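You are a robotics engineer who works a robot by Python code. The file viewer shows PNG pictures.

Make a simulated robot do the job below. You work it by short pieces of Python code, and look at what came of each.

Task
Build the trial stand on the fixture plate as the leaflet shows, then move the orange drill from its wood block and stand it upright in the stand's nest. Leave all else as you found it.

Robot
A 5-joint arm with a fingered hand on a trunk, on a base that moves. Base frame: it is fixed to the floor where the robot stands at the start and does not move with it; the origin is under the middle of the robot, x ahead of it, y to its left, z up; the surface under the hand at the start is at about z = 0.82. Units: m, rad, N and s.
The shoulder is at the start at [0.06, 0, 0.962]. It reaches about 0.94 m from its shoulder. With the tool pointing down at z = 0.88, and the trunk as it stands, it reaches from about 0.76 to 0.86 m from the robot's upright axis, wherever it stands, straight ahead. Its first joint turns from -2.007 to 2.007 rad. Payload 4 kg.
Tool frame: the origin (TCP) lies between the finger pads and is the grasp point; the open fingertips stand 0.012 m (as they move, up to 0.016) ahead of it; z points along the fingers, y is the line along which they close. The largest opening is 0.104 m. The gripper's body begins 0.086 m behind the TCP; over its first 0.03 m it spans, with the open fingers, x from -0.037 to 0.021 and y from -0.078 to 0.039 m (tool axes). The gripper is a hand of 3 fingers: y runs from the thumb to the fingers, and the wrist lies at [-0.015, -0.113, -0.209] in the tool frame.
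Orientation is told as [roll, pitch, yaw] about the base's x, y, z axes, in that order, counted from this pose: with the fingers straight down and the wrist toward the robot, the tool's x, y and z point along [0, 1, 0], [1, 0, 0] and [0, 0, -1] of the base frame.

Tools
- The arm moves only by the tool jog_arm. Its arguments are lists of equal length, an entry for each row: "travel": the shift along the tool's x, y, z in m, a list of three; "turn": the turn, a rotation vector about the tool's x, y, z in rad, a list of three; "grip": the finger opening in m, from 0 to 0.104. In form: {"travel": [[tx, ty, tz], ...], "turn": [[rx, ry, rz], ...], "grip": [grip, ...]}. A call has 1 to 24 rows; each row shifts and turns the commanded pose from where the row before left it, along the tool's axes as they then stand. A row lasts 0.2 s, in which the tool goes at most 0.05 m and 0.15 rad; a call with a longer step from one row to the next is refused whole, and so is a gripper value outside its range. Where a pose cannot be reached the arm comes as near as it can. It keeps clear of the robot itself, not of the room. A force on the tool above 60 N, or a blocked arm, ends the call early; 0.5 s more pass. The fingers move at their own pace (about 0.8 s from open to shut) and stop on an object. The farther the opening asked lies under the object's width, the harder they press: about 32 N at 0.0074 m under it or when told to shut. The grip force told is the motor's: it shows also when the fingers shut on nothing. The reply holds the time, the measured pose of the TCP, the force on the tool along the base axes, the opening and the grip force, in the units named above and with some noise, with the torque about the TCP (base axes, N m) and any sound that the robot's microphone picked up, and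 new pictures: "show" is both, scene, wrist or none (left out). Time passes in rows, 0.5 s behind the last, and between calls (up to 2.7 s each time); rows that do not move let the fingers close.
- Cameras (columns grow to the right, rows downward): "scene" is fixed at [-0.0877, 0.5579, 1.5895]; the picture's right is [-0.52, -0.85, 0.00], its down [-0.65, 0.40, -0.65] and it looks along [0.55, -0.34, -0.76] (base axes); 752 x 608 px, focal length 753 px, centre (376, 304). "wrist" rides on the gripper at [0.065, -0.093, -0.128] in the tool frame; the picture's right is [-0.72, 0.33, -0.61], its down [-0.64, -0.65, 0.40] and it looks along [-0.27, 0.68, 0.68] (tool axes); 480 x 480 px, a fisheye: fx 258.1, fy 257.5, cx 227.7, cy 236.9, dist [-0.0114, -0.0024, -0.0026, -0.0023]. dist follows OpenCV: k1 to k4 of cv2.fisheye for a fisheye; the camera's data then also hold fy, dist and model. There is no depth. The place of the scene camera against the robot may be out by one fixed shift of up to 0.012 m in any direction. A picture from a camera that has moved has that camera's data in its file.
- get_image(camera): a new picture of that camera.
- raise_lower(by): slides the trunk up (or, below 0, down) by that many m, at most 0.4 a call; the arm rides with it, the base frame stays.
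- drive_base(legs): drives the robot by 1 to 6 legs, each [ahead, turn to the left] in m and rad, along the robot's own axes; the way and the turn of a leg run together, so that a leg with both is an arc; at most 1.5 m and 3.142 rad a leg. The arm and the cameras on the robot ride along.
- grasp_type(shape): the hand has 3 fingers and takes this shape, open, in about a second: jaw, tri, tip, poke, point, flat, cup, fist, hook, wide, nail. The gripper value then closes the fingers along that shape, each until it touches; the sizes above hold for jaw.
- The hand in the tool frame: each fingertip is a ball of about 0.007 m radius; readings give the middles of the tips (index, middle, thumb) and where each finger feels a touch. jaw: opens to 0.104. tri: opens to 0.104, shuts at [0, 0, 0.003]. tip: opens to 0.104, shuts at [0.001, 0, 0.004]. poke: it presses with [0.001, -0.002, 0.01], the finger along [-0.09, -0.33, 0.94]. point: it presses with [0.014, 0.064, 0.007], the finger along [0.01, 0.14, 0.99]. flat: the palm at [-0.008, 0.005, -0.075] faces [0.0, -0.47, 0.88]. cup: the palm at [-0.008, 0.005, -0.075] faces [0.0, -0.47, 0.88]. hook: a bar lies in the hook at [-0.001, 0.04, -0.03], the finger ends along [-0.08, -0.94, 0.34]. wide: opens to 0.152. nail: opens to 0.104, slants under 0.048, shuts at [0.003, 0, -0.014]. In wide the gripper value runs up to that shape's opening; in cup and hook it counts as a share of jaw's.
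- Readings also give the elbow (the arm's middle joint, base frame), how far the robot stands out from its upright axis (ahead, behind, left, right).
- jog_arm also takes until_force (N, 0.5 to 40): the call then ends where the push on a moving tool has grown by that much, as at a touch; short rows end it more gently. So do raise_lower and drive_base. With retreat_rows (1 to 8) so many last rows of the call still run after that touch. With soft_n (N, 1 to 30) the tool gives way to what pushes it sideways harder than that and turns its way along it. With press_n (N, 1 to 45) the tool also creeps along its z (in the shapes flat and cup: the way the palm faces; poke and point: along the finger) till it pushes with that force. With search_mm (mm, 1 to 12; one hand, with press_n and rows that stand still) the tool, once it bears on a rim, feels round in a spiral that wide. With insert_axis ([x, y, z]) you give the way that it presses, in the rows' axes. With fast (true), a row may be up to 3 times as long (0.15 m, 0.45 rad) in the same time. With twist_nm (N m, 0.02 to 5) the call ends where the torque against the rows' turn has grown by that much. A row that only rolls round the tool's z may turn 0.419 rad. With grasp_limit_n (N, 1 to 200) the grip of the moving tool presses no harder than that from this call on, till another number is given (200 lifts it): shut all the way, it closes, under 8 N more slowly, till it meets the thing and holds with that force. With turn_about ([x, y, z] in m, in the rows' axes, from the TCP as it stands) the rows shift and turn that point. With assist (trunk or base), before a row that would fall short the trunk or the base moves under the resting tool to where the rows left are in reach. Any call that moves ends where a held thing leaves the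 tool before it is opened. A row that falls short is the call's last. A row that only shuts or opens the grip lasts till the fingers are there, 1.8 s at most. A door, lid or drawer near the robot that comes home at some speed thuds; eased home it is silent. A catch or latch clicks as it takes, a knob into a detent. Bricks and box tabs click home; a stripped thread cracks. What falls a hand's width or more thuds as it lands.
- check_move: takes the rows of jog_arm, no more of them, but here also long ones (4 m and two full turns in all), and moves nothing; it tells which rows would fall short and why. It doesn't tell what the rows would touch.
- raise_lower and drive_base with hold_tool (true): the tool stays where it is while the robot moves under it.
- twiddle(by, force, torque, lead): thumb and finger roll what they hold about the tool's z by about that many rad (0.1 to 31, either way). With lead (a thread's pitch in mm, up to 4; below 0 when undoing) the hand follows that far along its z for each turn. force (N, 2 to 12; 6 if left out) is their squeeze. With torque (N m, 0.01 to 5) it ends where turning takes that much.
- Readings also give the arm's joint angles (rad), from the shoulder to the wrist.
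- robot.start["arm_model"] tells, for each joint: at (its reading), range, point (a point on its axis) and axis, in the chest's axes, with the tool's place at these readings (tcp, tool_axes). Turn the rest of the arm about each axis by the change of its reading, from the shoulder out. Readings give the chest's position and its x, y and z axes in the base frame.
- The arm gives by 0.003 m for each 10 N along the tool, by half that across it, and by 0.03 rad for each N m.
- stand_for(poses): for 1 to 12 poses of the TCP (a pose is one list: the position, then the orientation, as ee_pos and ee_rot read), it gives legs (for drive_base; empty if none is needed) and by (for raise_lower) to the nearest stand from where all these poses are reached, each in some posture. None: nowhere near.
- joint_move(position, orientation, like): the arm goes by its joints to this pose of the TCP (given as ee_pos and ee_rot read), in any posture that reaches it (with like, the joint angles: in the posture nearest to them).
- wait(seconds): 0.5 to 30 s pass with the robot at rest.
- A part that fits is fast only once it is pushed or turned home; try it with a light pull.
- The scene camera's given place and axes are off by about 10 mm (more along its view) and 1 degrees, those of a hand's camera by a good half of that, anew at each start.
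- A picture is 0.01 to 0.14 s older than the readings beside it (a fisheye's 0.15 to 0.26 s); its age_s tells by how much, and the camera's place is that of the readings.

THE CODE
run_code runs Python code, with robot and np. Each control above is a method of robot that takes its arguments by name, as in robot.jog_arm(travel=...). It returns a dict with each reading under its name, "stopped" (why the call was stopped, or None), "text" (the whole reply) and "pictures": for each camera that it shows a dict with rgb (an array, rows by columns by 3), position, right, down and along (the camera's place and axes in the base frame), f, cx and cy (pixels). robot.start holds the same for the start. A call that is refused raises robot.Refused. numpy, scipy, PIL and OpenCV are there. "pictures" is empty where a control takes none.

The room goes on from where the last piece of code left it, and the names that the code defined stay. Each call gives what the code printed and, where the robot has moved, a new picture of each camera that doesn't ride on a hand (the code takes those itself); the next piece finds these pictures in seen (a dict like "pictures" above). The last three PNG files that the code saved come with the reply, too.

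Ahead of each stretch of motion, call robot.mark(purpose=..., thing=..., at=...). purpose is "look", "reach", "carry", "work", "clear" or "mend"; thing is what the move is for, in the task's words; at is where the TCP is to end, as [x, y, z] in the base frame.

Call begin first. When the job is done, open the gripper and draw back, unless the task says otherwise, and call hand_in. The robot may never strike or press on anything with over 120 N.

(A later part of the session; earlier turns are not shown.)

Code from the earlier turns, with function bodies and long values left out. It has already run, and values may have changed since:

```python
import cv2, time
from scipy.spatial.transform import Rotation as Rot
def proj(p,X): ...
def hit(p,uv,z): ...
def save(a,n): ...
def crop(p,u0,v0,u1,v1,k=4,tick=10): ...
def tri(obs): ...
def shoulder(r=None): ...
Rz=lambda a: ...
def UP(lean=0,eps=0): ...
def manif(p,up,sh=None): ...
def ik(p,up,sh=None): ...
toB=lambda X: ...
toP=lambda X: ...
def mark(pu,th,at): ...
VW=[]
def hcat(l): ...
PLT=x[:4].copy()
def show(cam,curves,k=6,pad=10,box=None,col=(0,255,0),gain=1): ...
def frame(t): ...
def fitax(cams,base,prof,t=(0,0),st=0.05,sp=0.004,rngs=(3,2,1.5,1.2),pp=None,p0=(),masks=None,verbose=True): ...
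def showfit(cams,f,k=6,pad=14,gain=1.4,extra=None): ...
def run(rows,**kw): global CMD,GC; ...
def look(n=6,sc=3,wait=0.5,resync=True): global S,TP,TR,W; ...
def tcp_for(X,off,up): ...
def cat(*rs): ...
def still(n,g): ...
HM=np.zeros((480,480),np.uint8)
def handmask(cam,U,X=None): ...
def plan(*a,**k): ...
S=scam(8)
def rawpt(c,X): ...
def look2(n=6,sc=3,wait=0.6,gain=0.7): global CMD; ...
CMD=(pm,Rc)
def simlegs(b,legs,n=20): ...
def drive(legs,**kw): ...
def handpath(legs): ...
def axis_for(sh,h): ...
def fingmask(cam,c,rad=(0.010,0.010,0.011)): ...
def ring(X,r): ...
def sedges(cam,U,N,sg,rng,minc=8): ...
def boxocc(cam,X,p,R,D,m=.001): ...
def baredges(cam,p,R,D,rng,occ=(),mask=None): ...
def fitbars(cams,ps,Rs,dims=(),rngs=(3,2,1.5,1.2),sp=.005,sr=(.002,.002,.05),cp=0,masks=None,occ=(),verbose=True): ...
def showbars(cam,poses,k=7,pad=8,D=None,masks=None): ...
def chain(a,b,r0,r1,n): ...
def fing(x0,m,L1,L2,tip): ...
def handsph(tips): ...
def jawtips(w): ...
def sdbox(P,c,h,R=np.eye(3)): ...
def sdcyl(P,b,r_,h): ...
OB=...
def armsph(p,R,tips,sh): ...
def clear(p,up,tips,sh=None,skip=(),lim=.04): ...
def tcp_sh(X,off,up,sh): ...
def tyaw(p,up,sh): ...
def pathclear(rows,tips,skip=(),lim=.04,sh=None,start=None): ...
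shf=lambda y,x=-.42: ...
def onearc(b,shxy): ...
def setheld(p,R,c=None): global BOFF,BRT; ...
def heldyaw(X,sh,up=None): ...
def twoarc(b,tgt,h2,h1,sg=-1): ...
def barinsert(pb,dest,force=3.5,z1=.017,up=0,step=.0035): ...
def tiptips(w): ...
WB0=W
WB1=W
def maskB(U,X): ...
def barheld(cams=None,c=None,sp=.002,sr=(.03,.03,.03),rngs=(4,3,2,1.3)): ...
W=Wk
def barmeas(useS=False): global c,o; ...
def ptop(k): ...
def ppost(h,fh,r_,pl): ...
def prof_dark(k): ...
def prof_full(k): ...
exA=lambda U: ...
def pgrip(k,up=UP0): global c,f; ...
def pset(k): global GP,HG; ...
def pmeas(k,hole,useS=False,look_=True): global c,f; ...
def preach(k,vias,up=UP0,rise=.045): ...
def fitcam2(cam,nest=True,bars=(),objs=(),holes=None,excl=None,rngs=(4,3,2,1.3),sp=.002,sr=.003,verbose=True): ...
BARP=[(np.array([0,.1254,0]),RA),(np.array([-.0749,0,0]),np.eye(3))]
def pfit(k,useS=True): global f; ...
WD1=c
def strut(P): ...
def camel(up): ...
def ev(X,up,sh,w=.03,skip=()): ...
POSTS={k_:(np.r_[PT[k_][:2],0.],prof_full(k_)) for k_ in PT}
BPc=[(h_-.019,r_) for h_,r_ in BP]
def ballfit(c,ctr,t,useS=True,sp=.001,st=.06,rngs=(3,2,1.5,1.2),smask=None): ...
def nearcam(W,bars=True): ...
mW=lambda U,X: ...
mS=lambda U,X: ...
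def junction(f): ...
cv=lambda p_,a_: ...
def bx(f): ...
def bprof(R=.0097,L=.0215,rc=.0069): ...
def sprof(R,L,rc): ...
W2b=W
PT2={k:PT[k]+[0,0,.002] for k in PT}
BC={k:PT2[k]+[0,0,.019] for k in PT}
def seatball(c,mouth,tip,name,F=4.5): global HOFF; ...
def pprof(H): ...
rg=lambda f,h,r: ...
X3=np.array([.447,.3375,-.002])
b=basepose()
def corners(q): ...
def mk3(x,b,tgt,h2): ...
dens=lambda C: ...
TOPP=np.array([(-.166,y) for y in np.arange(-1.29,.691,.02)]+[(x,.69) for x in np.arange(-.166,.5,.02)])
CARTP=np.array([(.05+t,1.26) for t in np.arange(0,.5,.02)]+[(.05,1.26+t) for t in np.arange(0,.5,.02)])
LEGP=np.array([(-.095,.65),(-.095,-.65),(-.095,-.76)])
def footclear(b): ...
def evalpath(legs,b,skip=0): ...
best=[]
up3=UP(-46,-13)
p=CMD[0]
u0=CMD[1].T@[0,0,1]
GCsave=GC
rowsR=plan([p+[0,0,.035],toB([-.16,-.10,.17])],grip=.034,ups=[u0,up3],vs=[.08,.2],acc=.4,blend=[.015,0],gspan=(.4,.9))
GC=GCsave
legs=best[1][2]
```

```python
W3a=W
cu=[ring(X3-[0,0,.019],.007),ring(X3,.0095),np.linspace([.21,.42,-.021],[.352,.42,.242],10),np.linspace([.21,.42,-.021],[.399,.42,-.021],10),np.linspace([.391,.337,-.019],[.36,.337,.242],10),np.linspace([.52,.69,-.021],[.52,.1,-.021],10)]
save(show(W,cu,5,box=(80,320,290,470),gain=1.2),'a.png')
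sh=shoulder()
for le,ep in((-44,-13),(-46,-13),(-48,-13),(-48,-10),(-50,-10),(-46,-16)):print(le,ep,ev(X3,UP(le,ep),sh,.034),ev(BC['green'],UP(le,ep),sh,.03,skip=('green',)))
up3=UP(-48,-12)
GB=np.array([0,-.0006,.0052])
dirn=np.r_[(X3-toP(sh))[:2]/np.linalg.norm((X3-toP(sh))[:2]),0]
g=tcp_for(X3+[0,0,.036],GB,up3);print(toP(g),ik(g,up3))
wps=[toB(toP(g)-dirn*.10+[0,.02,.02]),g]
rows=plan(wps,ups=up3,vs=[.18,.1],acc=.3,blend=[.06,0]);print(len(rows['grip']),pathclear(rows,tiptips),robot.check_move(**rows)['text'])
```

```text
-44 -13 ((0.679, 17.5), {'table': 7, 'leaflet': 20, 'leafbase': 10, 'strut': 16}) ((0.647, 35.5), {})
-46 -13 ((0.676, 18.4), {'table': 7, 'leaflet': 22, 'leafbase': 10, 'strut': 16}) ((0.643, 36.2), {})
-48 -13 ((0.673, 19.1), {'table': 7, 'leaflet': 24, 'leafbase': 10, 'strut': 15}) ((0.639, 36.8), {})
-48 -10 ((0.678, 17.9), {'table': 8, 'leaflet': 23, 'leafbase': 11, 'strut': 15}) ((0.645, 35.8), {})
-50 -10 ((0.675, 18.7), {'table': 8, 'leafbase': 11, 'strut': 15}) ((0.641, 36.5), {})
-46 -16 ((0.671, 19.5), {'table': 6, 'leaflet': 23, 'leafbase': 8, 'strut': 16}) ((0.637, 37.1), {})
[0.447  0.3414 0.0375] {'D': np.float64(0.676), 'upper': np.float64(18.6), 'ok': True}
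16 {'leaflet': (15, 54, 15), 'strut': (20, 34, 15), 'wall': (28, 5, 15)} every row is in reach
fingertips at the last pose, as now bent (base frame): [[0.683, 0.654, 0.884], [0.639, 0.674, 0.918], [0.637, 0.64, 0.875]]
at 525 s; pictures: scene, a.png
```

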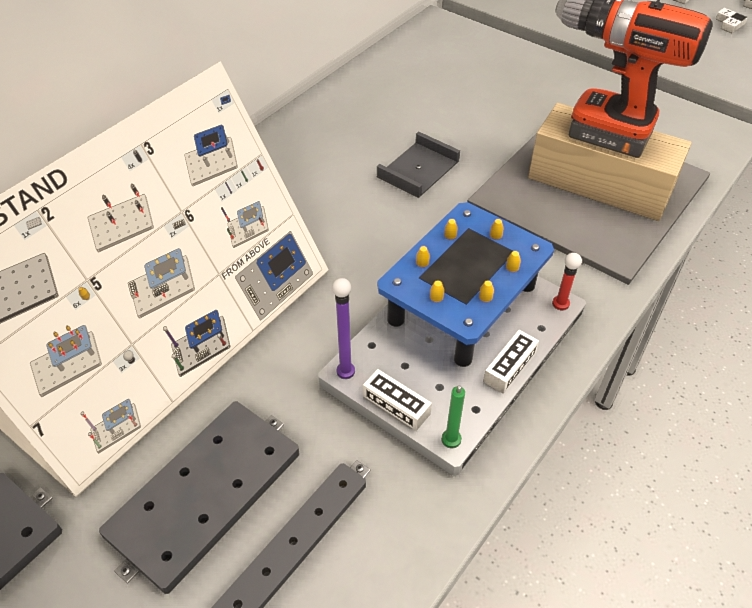

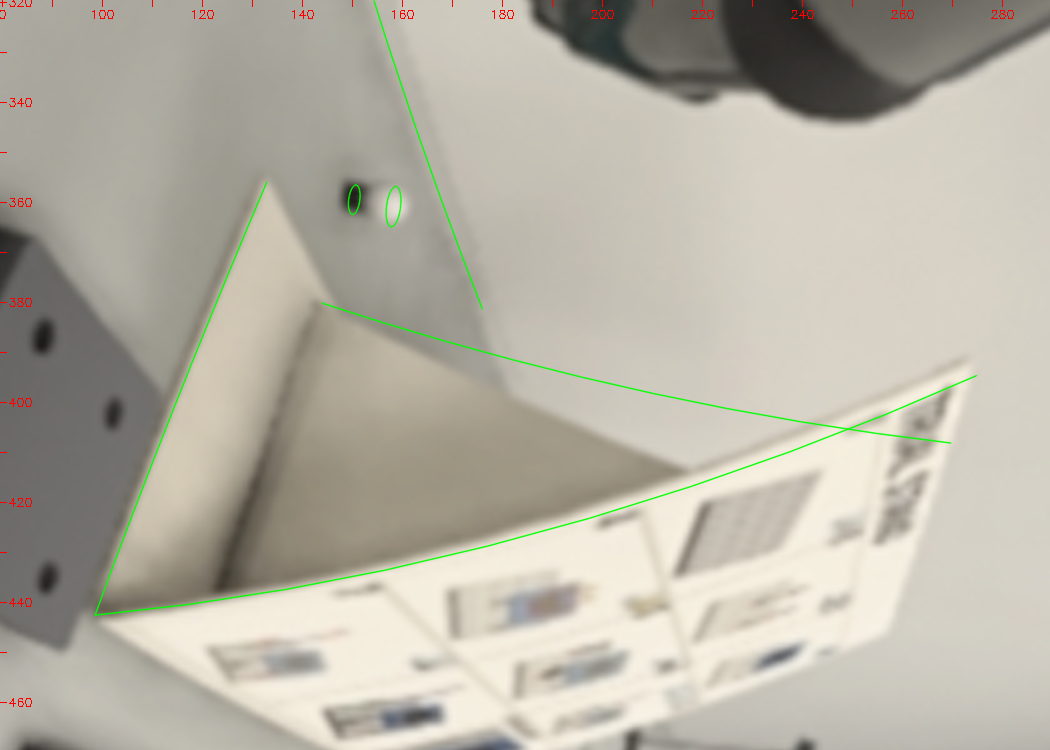

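```python
OB['leaflet']=lambda P:sdbox(P,[.285,.209,.1105],[.004,.212,.151],Rot.from_euler('y',29.2,degrees=True).as_matrix())
g0=tcp_for(X3,GB,up3);R0=manif(g0,up3);zt=R0[:,2];print('tool z in plate',Rz(PLT[3]).T@zt,clear(g0,up3,tiptips(.034)))
g=g0-.036*zt;print(toP(g),ik(g,up3))
wps=[g-.09*zt+Rz(PLT[3])@[-.04,.03,-.01],g]
rows=plan(wps,ups=up3,vs=[.18,.1],acc=.3,blend=[.06,0]);pc=pathclear(rows,tiptips);t=robot.check_move(**rows)['text'];print(len(rows['grip']),pc,t)
if 'every row' in t and min(v[0] for v in pc.values())>12:
    mark('reach','third white marker ball',g0);run(rows);look2()
    save(cv2.resize(W['rgb'],None,fx=2,fy=2,interpolation=cv2.INTER_CUBIC),'w.png')
    f3=fitax([W],X3,BPc,st=.002,sp=.006,rngs=(8,5,3,2,1.5),masks=[lambda U,X:handmask(W,U)]);save(showfit([W],f3,k=10,pad=22),'a.png')
    print('centre in tool',W['TR'].T@(f3['base']-W['TP']))
```

```text
tool z in plate [ 0.1049 -0.7487 -0.6545] {'table': (8, 37), 'leaflet': (20, 54), 'leafbase': (11, 34), 'mrack': (36, 56), 'wall': (28, 5), 'strut': (16, 34)}
[0.4433 0.3683 0.0251] {'D': np.float64(0.654), 'upper': np.float64(23.8), 'ok': True}
16 {'leafbase': (32, 36, 15), 'table': (32, 37, 15), 'leaflet': (33, 53, 15), 'wall': (32, 5, 15), 'strut': (37, 36, 15)} every row is in reach
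fingertips at the last pose, as now bent (base frame): [[0.67, 0.679, 0.872], [0.625, 0.697, 0.906], [0.624, 0.664, 0.862]]
t 528.5 P [0.4443 0.3667 0.0253] up [-0.728  0.206 -0.654] F [-0.2  0.3  0.6] w 0.0338 0.0 stop None
servo resid (tool) mm [-0.3  1.6  0.7] rad [ 0.001 -0.    -0.002]
fit [ 0.4495  0.3354 -0.0055] tilt [-0.  0.] bias [0.46] [] n [61] med px 0.16 sd [0.0015 0.0026 0.0009 0.002  0.002 ]
centre in tool [ 0.0022 -0.0005  0.0441]
at 529 s; pictures: scene, w.png, a.png
```

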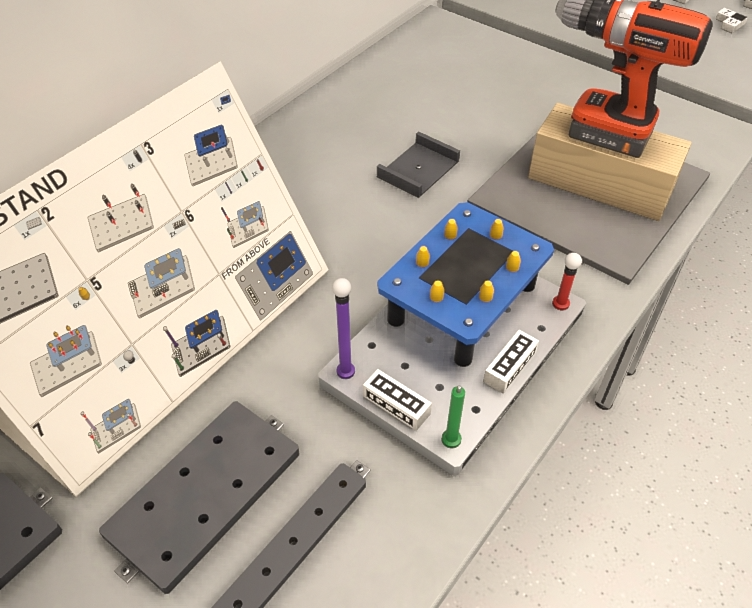

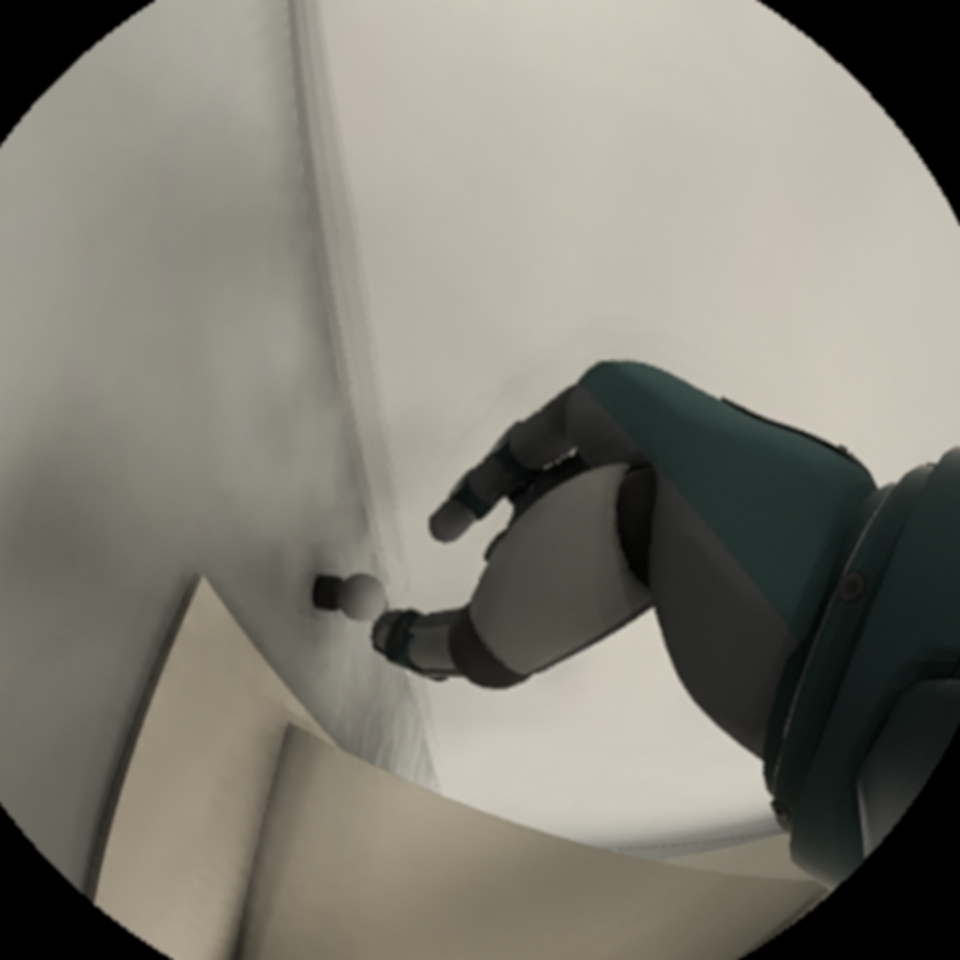

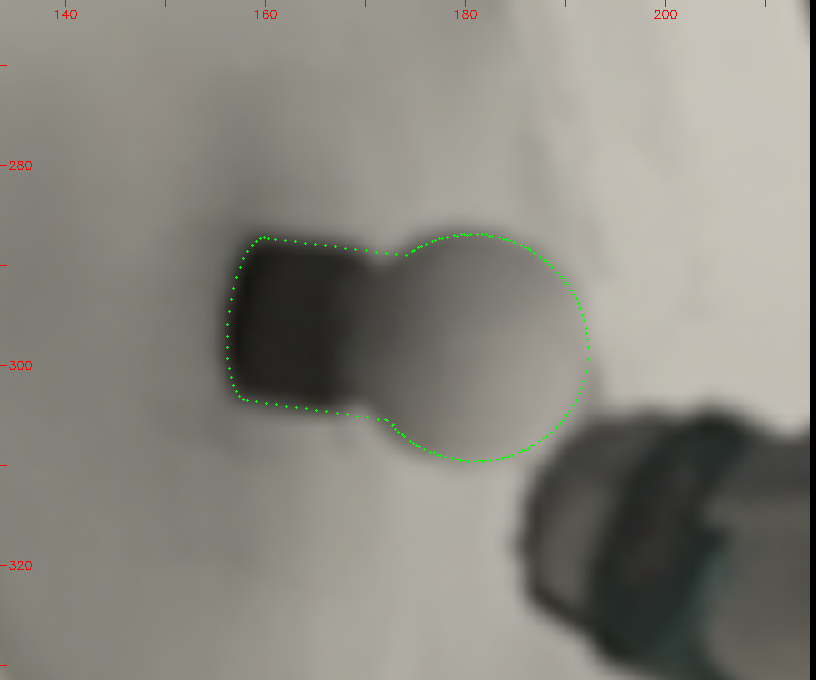

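```python
W3b=W;ub=proj(W,f3['base'])
fa=fitax([W3a],X3,BPc,st=.002,sp=.004,rngs=(3,2,1.5));fb2=fitax([W2b],X3,BPc,st=.002,sp=.004,rngs=(3,2,1.5))
print(tri([(W3b,ub),(W3a,proj(W3a,fa['base']))]),tri([(W3b,ub),(W2b,proj(W2b,fb2['base']))]))
for z in(-.002,-.003,-.004,-.005):print(z,np.ravel(hit(W3b,ub,z)),np.ravel(hit(W3a,proj(W3a,fa['base']),z)),np.ravel(hit(W2b,proj(W2b,fb2['base']),z)))
print('baseBL now',np.ravel(hit(W3b,(101.5,287.5),-.021)),np.ravel(hit(W3b,(101.5,287.5),-.023)),'strut',np.ravel(hit(W3b,(144.5,361),-.021)))
```

```text
fit [ 0.4467  0.3384 -0.0031] tilt [0. 0.] bias [-0.81] [] n [98] med px 0.17 sd [0.002  0.0035 0.0014 0.002  0.002 ]
fit [ 0.4474  0.3391 -0.0055] tilt [-0.    -0.001] bias [-0.04] [] n [85] med px 0.20 sd [0.0025 0.0018 0.0013 0.0021 0.0023]
(array([ 0.4554,  0.3242, -0.0089]), [0.0003, 0.0003]) (array([ 0.4469,  0.3395, -0.0047]), [0.0005, 0.0005])
-0.002 [ 0.4428  0.3471 -0.002 ] [ 0.4451  0.3411 -0.002 ] [ 0.4405  0.344  -0.002 ]
-0.003 [ 0.4447  0.3438 -0.003 ] [ 0.4466  0.3387 -0.003 ] [ 0.4425  0.3426 -0.003 ]
-0.004 [ 0.4466  0.3405 -0.004 ] [ 0.448   0.3362 -0.004 ] [ 0.4445  0.3411 -0.004 ]
-0.005 [ 0.4485  0.3372 -0.005 ] [ 0.4494  0.3338 -0.005 ] [ 0.4465  0.3397 -0.005 ]
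baseBL now [ 0.4014  0.4191 -0.021 ] [ 0.4029  0.4163 -0.023 ] strut [ 0.3914  0.3353 -0.021 ]
at 529 s; pictures: none, as the robot has not moved
```

```python
X3m=np.array([.4472,.3394,-.0043]);g=tcp_for(rawpt(W,X3m),np.array([0,-.0006,.0046]),up3)
rows=plan([g-.008*zt,g],ups=up3,v=.05,blend=.004);print(toP(g),pathclear(rows,tiptips),robot.check_move(**rows)['text'])
mark('reach','third white marker ball',g);run(rows,until_force=3);look2()
fq=fitax([W],X3m,BPc,st=.002,sp=.003,rngs=(5,3,2,1.5),masks=[lambda U,X:handmask(W,U)])
print('centre in tool',W['TR'].T@(fq['base']-W['TP']),tri([(W3b,ub),(W,proj(W,fq['base']))]));save(showfit([W],fq,k=10,pad=26),'a.png')
```

```text
[ 0.4473  0.3428 -0.0012] {'table': (6, 37, 3), 'leaflet': (22, 54, 3), 'leafbase': (9, 34, 3), 'wall': (27, 5, 3), 'strut': (17, 34, 3), 'mrack': (35, 56, 3)} every row is in reach
fingertips at the last pose, as now bent (base frame): [[0.681, 0.656, 0.845], [0.637, 0.676, 0.88], [0.635, 0.642, 0.836]]
t 531.0 P [0.4479 0.3429 0.0001] up [-0.726  0.207 -0.655] F [ 0.2 -0.2  0.5] w 0.0338 0.1 stop None
servo resid (tool) mm [-0.6  2.3 -0.6] rad [-0.     0.001 -0.002]
fit [ 0.4478  0.3376 -0.0035] tilt [0. 0.] bias [0.05] [] n [72] med px 0.11 sd [0.0007 0.0011 0.0002 0.002  0.002 ]
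centre in tool [-0.001  -0.0007  0.0062] (array([ 0.4429,  0.3464, -0.0021]), [0.0003, 0.0003])
at 532 s; pictures: scene, a.png
```

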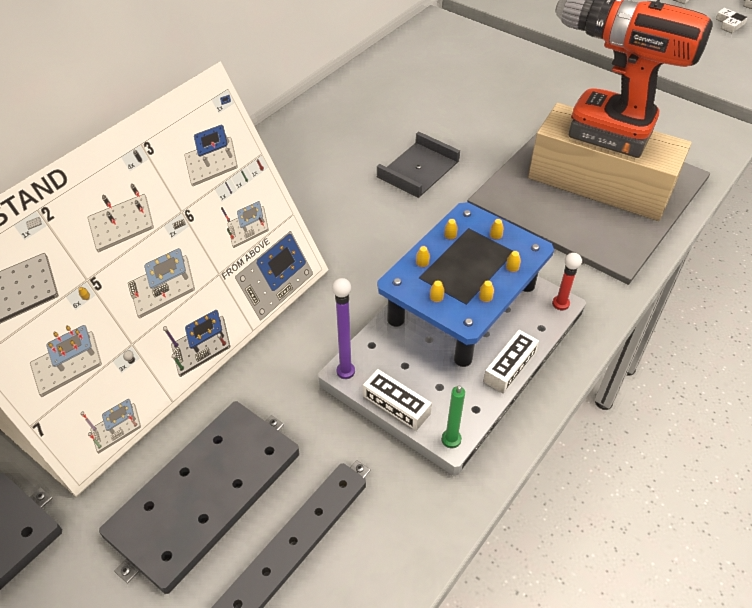

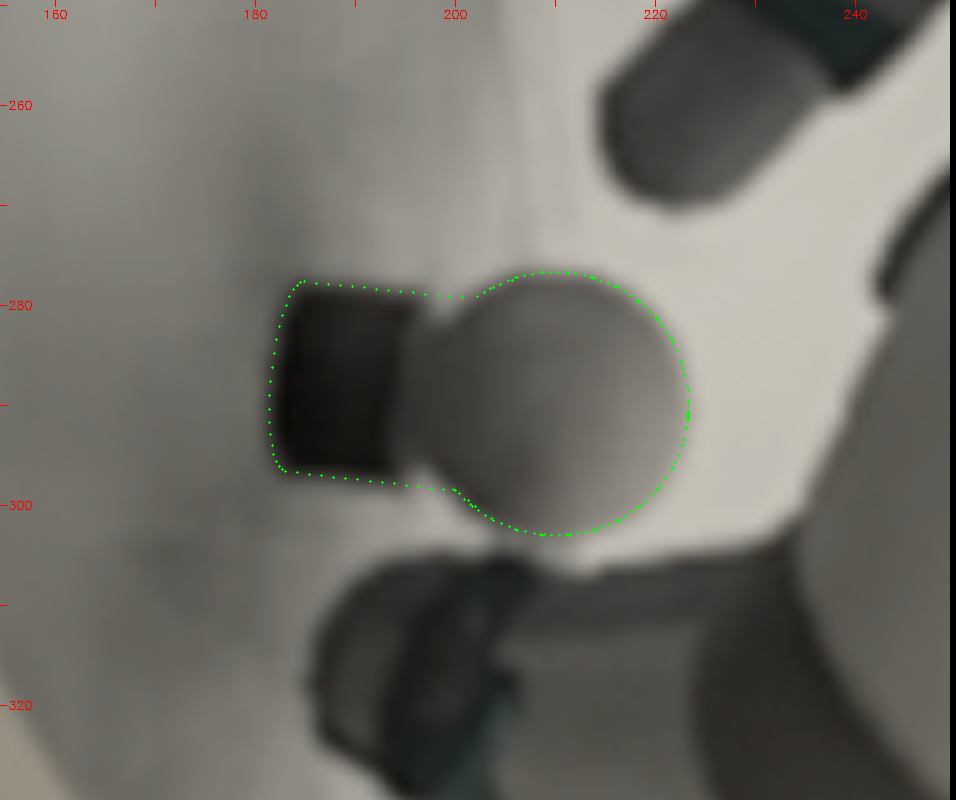

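```python
r=run(cat(still(1,.023),still(1,0.0)),grasp_limit_n=8);print(r['fingertips']);look2()
fq3=ballfit(W,W['TP']+W['TR']@GB,(0,0),useS=False,st=.03,sp=.0006);save(showfit([W],fq3,k=10,pad=18),'a.png')
HOFF=np.array([-.0002,-.0008,.0056])-.019*up3
g=tcp_for(PT2['green']+[0,0,.008+.004],HOFF,up3);p=CMD[0];u0=CMD[1].T@[0,0,1];P_=Rz(PLT[3])
wps=[p+[0,0,.010],p+P_@[-.005,.035,.035],toB([.37,.52,.085]),toB([.15,.47,.14]),toB([-.04,.2,.19]),g+[0,0,.035],g]
rows=plan(wps,ups=[u0,u0]+[up3]*5,vs=[.03,.08,.15,.2,.2,.15,.05],acc=.3,blend=[.002,.02,.07,.1,.06,.02,0])
print(len(rows['grip']),pathclear(rows,tiptips(.017)),ik(g,up3),toP(g))
print(robot.check_move(**{k:q[:24] for k,q in rows.items()})['text'])
```

```text
t 532.9 P [0.448  0.3429 0.0001] up [-0.726  0.207 -0.656] F [-1.2 -0.2  1.1] w 0.0204 7.3 stop None
   | mean force: [0.0, -0.08, 0.11]
   | touch: [[0.0, 0.0109, 0.0054], -, [0.0002, -0.0084, 0.0038]]
[[0.001, 0.0174, 0.0041], [-0.0087, -0.0034, -0.0483], [0.0002, -0.0155, 0.0032]]
servo resid (tool) mm [-0.6  2.4 -0.8] rad [-0.001  0.001 -0.002]
fit [ 0.449   0.3391 -0.0024] tilt [0.023 0.013] bias [-0.41] [] n [39] med px 0.05 sd [0.0005 0.0006 0.0001 0.026  0.0275]
centre in tool [-0.0007  0.0005  0.0047] axis in tool [-0.713  0.229 -0.663] mouth [ 0.4485  0.3389 -0.0214]
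29 {'table': (11, 37, 0), 'leaflet': (20, 54, 0), 'leafbase': (17, 34, 0), 'mrack': (38, 56, 0), 'wall': (33, 13, 0), 'strut': (23, 34, 0), 'green': (17, 37, 28)} {'D': np.float64(0.643), 'upper': np.float64(35.7), 'ok': True} [-0.0722  0.1282  0.1297]
every row is in reach
fingertips at the last pose, as now bent (base frame): [[0.264, 0.318, 1.025], [0.248, 0.361, 1.066], [0.236, 0.327, 1.02]]
at 534 s; pictures: scene, a.png
```

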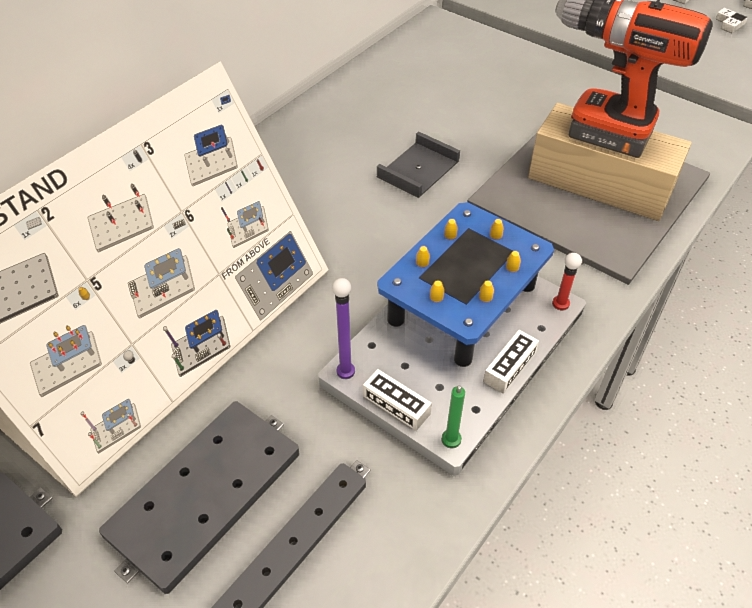

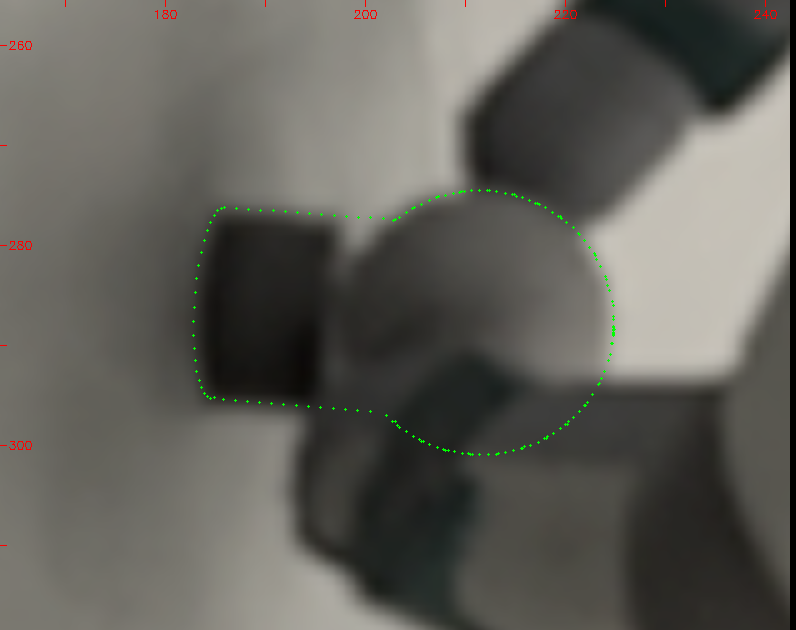

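```python
mark('carry','third white marker ball onto the green post',g-[0,0,.012])
r=run(rows);look2()
c=fitcam2(W,True,BARP,[POSTS['red'],POSTS['purple']]);print('TP',c['TP'],W['raw']['r']['touch'])
save(cv2.resize(W['rgb'],None,fx=2,fy=2,interpolation=cv2.INTER_CUBIC),'w.png')
f1=ballfit(c,c['TP']+c['TR']@np.array([-.0007,.0005,.0055]),(0,0),sp=.001)
def pprof(H):return [(0,.011),(.004,.011),(.00401,.0069),(H-.001,.0069),(H,.006),(H+.00001,.0027),(H+.007,.0027),(H+.008,.0018)]
pp=fitax([c,S],POSTS['green'][0],pprof(.095),sp=.0004,st=.02,masks=[lambda U,X:handmask(c,U)&(X[:,2]<.093),lambda U,X:(X[:,2]<.09)&fingmask(S,c)(U,X)])
print('post tip',pp['base']+frame(pp['t'])[:,2]*.103)
save(showfit([c,S],f1,k=10),'a.png');save(showfit([c,S],pp,k=8),'b.png')
```

```text
t 540.2 P [-0.0728  0.1267  0.13  ] up [-0.728  0.207 -0.654] F [-0.7  0.1  0.7] w 0.0171 8.1 stop None
   | touch: [[-0.0003, 0.0107, 0.005], -, [-0.0018, -0.0081, 0.0044]]
servo resid (tool) mm [-1.2  2.  -0.7] rad [-0.001 -0.    -0.003]
camfit d [0.0005 0.0013 0.0004] rot [ 0.0003  0.0031 -0.0058] n [276, 93, 40, 70, 109] 0 med 0.30 sd [0.0002 0.0002 0.0002]
TP [-0.0723  0.1281  0.1304] [[0.0, 0.0115, 0.0054], None, [-0.0015, -0.0084, 0.0044]]
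fit [-0.0744  0.1213  0.128 ] tilt [ 0.048 -0.058] bias [0.12 0.44] [] n [33, 40] med px 0.08 sd [0.0001 0.0002 0.0001 0.0105 0.0325]
centre in tool [-0.0021  0.0023  0.0068] axis in tool [-0.724  0.277 -0.632] mouth [-0.0753  0.1224  0.109 ]
fit [-0.0748  0.1249  0.0006] tilt [0.    0.003] bias [-0.32 -0.16] [] n [118, 79] med px 0.11 sd [0.     0.0001 0.0002 0.001  0.0039]
post tip [-0.0748  0.1252  0.1036]
at 541 s; pictures: scene, w.png, a.png, b.png
```

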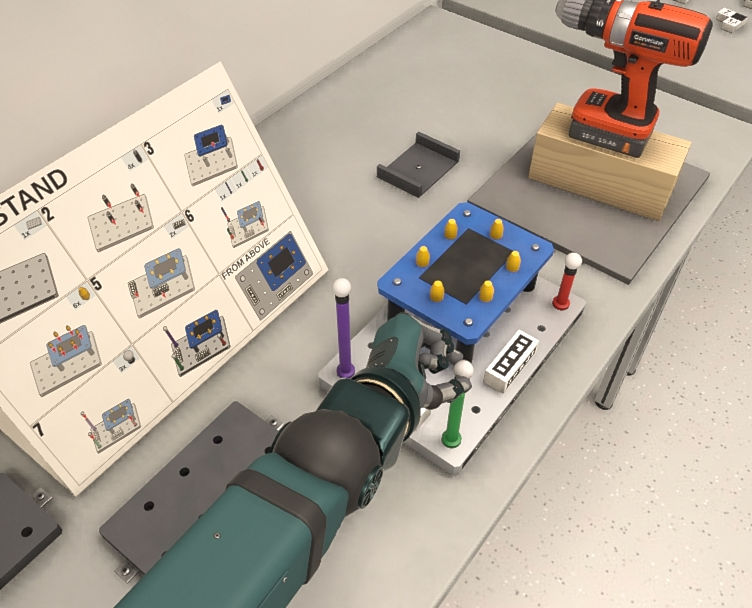

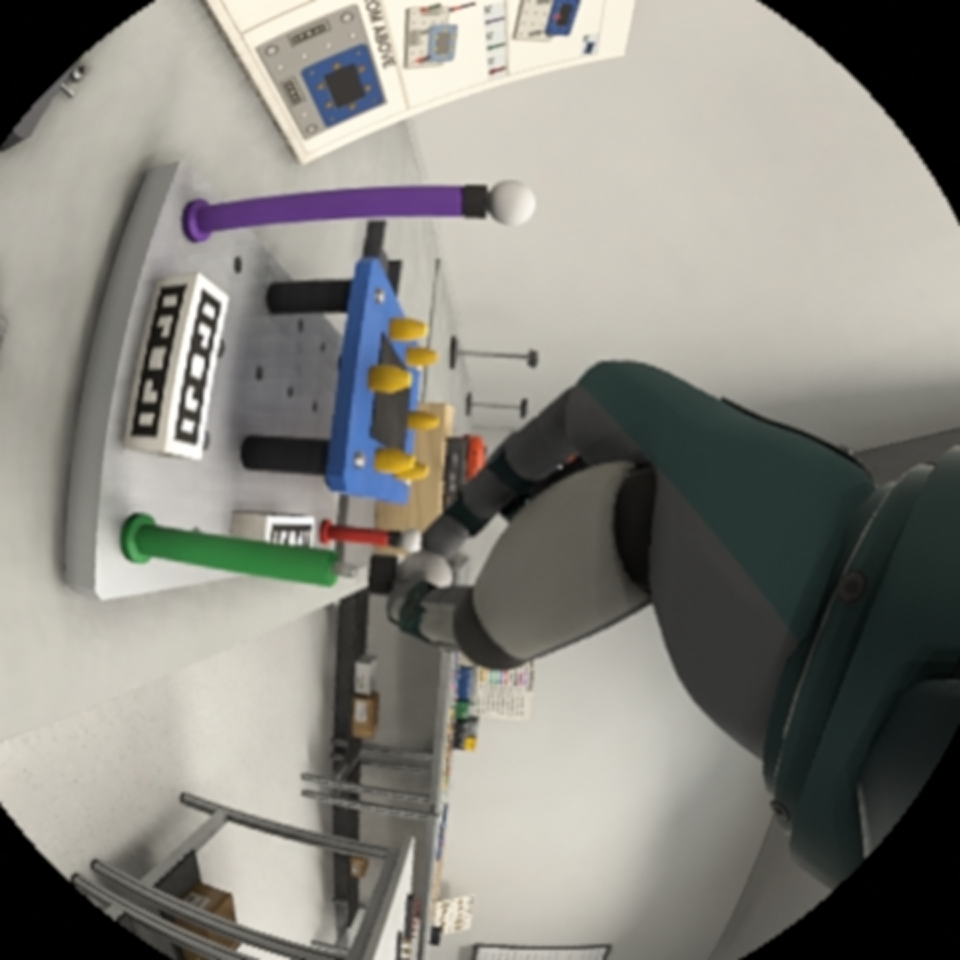

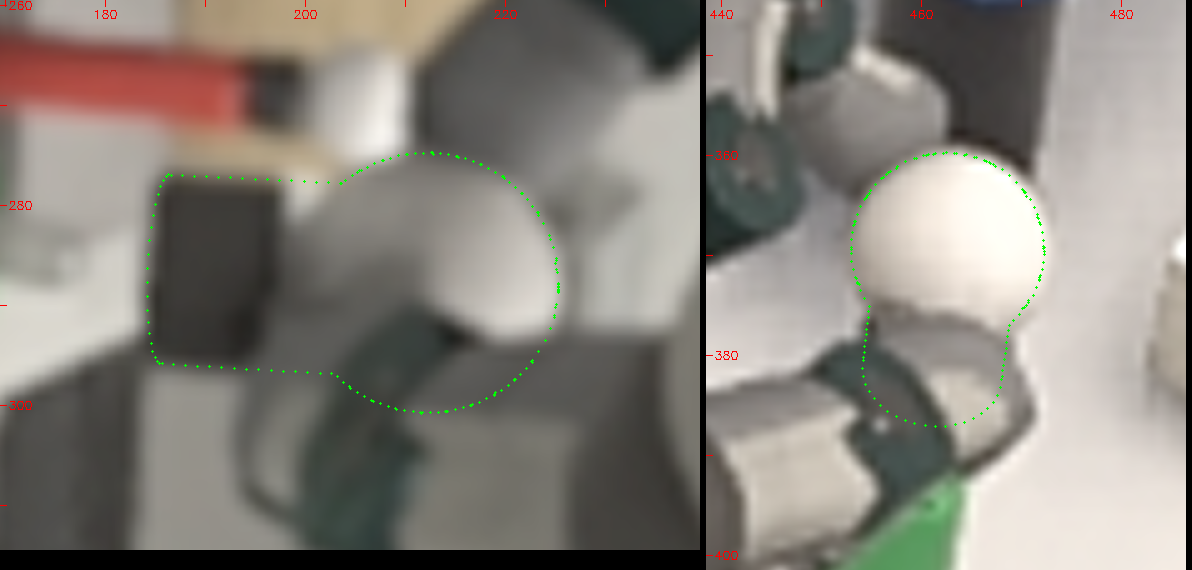

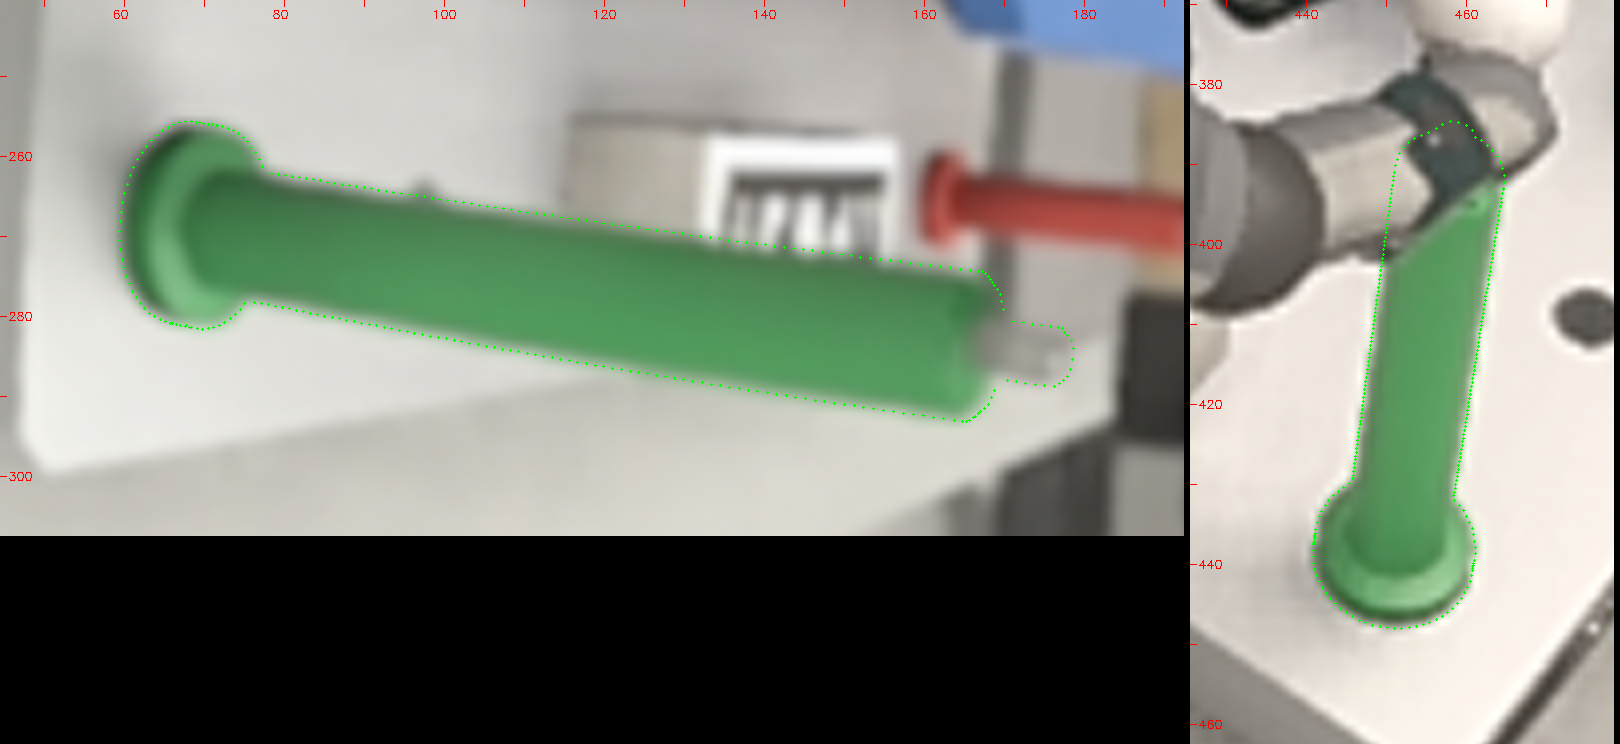

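```python
ctr3=np.array([-.0744,.1216,.128]);ct=c['TR'].T@(ctr3-c['TP']);a3=np.array([.042,-.03,1.]);a3/=np.linalg.norm(a3)
up3b=c['TR'].T@a3;print(up3b)
HOFF=ct-.019*up3b;tip=np.array([-.0748,.1251,.1035])
g=tcp_for(rawpt(c,tip+[0,0,.002]),HOFF,up3b)
mark('carry','third white marker ball onto the green post',g-[0,0,.01])
run(plan([g],ups=up3b,v=.03));look2()
c=fitcam2(W,True,BARP,[POSTS['red'],POSTS['purple']]);print('TP',c['TP'],'kin mouth',c['TP']+c['TR']@HOFF,W['raw']['r']['touch'])
f1=ballfit(c,c['TP']+c['TR']@ct,(0,0),sp=.001)
pp=fitax([c,S],POSTS['green'][0],pprof(.095),sp=.0004,st=.02,masks=[lambda U,X:handmask(c,U)&(X[:,2]<.093),lambda U,X:(X[:,2]<.09)&fingmask(S,c)(U,X)])
print('post tip',pp['base']+frame(pp['t'])[:,2]*.103)
save(showfit([c,S],f1,k=14,pad=16,extra=[rg(pp,.103,.0027),rg(pp,.095,.0069)]),'a.png')
```

```text
[-0.7173  0.2542 -0.6488]
t 541.7 P [-0.0728  0.1323  0.1237] up [-0.715  0.253 -0.652] F [0.3 0.4 0.1] w 0.0171 8.1 stop None
   | touch: [[-0.0003, 0.0106, 0.0055], -, [-0.0011, -0.0075, 0.0048]]
servo resid (tool) mm [ 1.9  0.3 -0.2] rad [ 0.002  0.004 -0.001]
camfit d [0.0005 0.0001 0.0019] rot [ 0.0013  0.002  -0.0045] n [253, 95, 34, 64, 108] 0 med 0.27 sd [0.0002 0.0002 0.0002]
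TP [-0.0723  0.1323  0.1259] kin mouth [-0.0745  0.1259  0.1046] [[-0.0005, 0.0107, 0.0042], None, [-0.0004, -0.0079, 0.0043]]
fit [-0.0745  0.1257  0.1238] tilt [ 0.019 -0.032] bias [0.35 0.45] [] n [36, 38] med px 0.10 sd [0.0002 0.0002 0.0001 0.0125 0.0257]
centre in tool [-0.0022  0.0022  0.0065] axis in tool [-0.716  0.284 -0.638] mouth [-0.0749  0.1263  0.1048]
fit [-0.0749  0.1249  0.0007] tilt [0.001 0.002] bias [-0.32 -0.16] [] n [119, 71] med px 0.11 sd [0.     0.0001 0.0002 0.001  0.0045]
post tip [-0.0747  0.1251  0.1037]
at 542 s; pictures: scene, a.png
```

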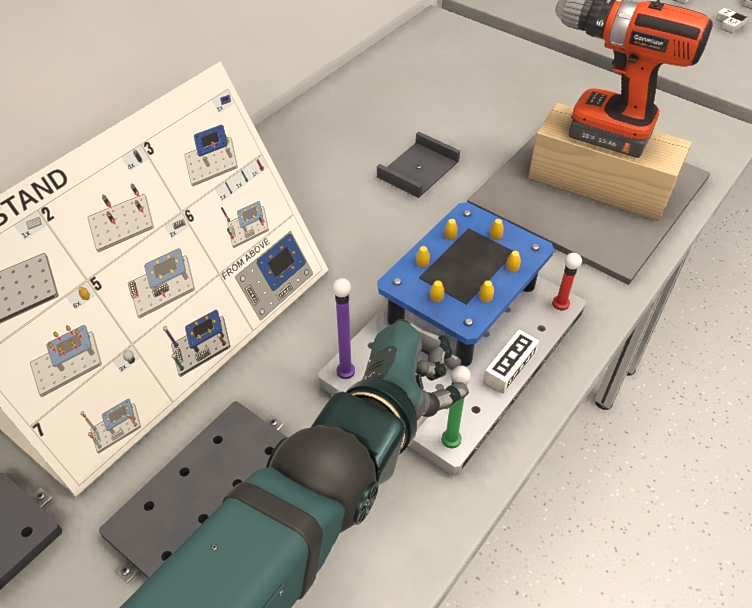

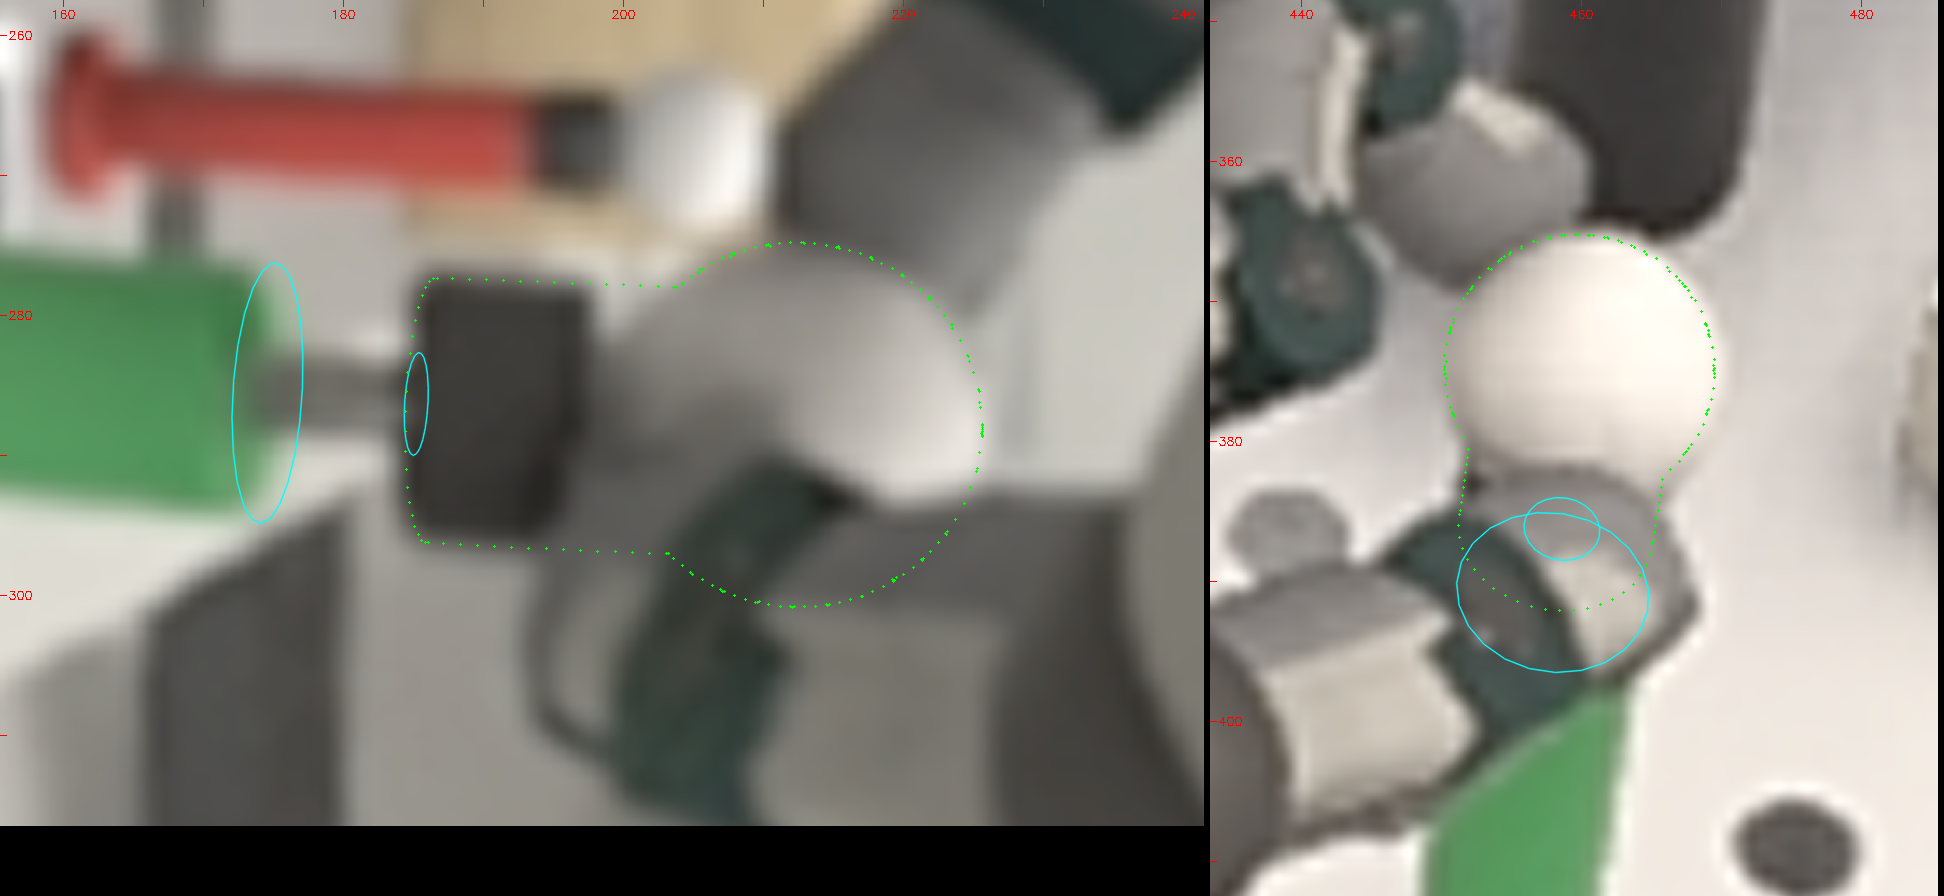

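```python
r=seatball(c,np.array([-.0752,.1259,.1048]),np.array([-.0747,.1251,.1032]),'third white marker ball onto the green post',F=4)
```

```text
shift [ 0.0006 -0.0005]
   ** t 544.3 ['heard: snap']
t 544.3 P [-0.0736  0.1312  0.1162] up [-0.715  0.257 -0.65 ] F [0.1 0.3 2.3] w 0.0176 7.9 stop stopped in row 6: the force on the tool changed by as much as was asked; the commanded pose now lies on the row's line, as far along as the tool got
   | touch: [[-0.0019, 0.011, 0.0049], -, [-0.0015, -0.0077, 0.0039]]
   | heard: snap
   | stopped in row 6: the force on the tool changed by as much as was asked; the commanded pose now lies on the row's line, as far along as the tool got
servo resid (tool) mm [-0.9 -0.1 -1.4] rad [-0.002  0.002  0.002]
mouth [-0.0759  0.125   0.0971] [-0.03, -0.11, 1.85]
at 545 s; pictures: scene, s.png
```

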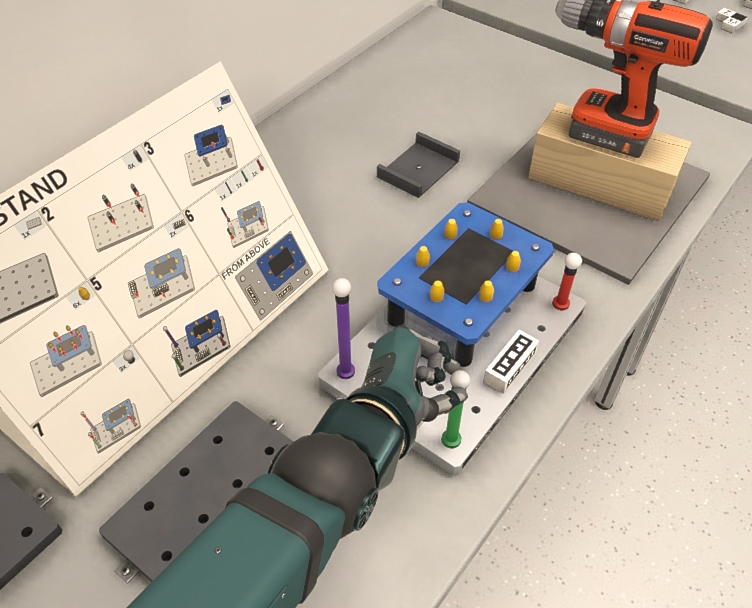

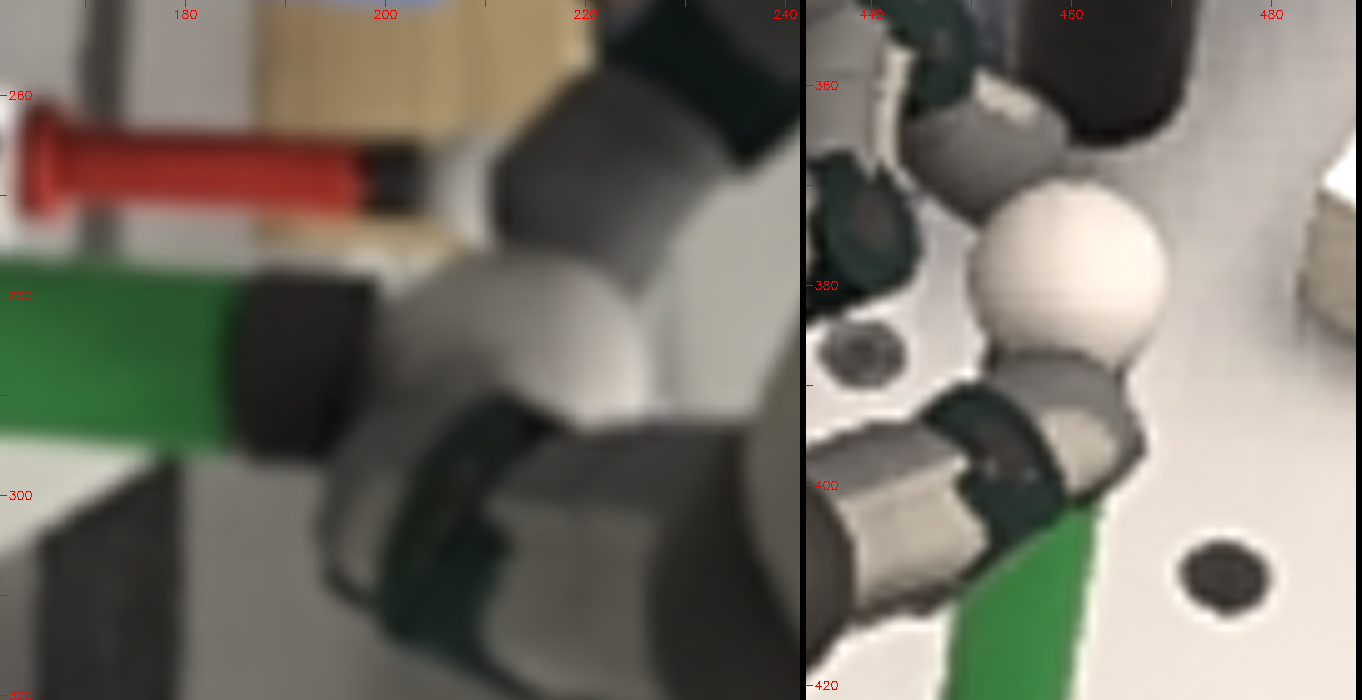

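```python
DP=np.array([[x,y,z] for x in(-.11,.13) for y in(-.43,-.34) for z in(.06,.3)])
vis=[]
for i,v in enumerate(VW):
    Q=np.array([[0,-.385,.1],[0,-.385,.17],[0,-.385,.25],[.08,-.375,.25],[-.07,-.395,.25],[.04,-.38,.09]]);U=proj(v,Q)
    ok=(U>0).all(1)&(U<480).all(1)&(np.hypot(*(U-[228,237]).T)<262)
    hm=np.array([HM[int(np.clip(u[1],0,479)),int(np.clip(u[0],0,479))]==0 for u in U])
    if (ok&hm).sum()>=4:vis.append((i,int((ok&hm).sum()),v['position'].round(2),round(float(np.linalg.norm(v['position']-Q[1])),2)))
for q in vis:print(q)
save(crop(S,545,0,725,175,6),'a.png')
L=[]
for v in(WD1,WB0,WB1):
    U=proj(v,DP);print(v['position']);bx_=(*np.floor(U.min(0)),*np.ceil(U.max(0)));L.append(crop(v,*bx_,4))
print([l.shape for l in L]);save(hcat(L),'b.png')
```

```text
(0, 6, array([ 0.35, -0.1 ,  1.08]), 1.02)
(1, 6, array([ 0.23, -0.1 ,  1.08]), 0.98)
(33, 6, array([-0.31,  0.59,  0.3 ]), 1.03)
(37, 6, array([-0.37,  0.53,  0.26]), 0.99)
(107, 6, array([-0.1 ,  0.51,  0.35]), 0.92)
(108, 6, array([-0.01,  0.22,  0.19]), 0.61)
(109, 6, array([-0.02,  0.23,  0.17]), 0.61)
(110, 6, array([-0.02,  0.22,  0.16]), 0.61)
(111, 6, array([0.  , 0.75, 0.32]), 1.14)
(112, 6, array([0.2 , 0.6 , 0.18]), 1.0)
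(113, 5, array([0.2 , 0.59, 0.15]), 1.0)
(114, 6, array([-0.06,  0.76,  0.32]), 1.15)
(115, 6, array([-0.06,  0.22,  0.32]), 0.63)
(116, 6, array([-0.15,  0.09,  0.18]), 0.5)
(117, 6, array([-0.15,  0.09,  0.15]), 0.5)
(129, 6, array([-0.09, -0.03,  0.22]), 0.37)
(130, 6, array([-0.1 , -0.02,  0.21]), 0.38)
(131, 6, array([-0.09, -0.02,  0.19]), 0.38)
[-0.0873 -0.0282  0.2224]
[0.0012 0.7465 0.3238]
[0.1956 0.5956 0.1778]
[(916, 948, 3), (228, 264, 3), (292, 300, 3)]
at 545 s; pictures: a.png, b.png
```

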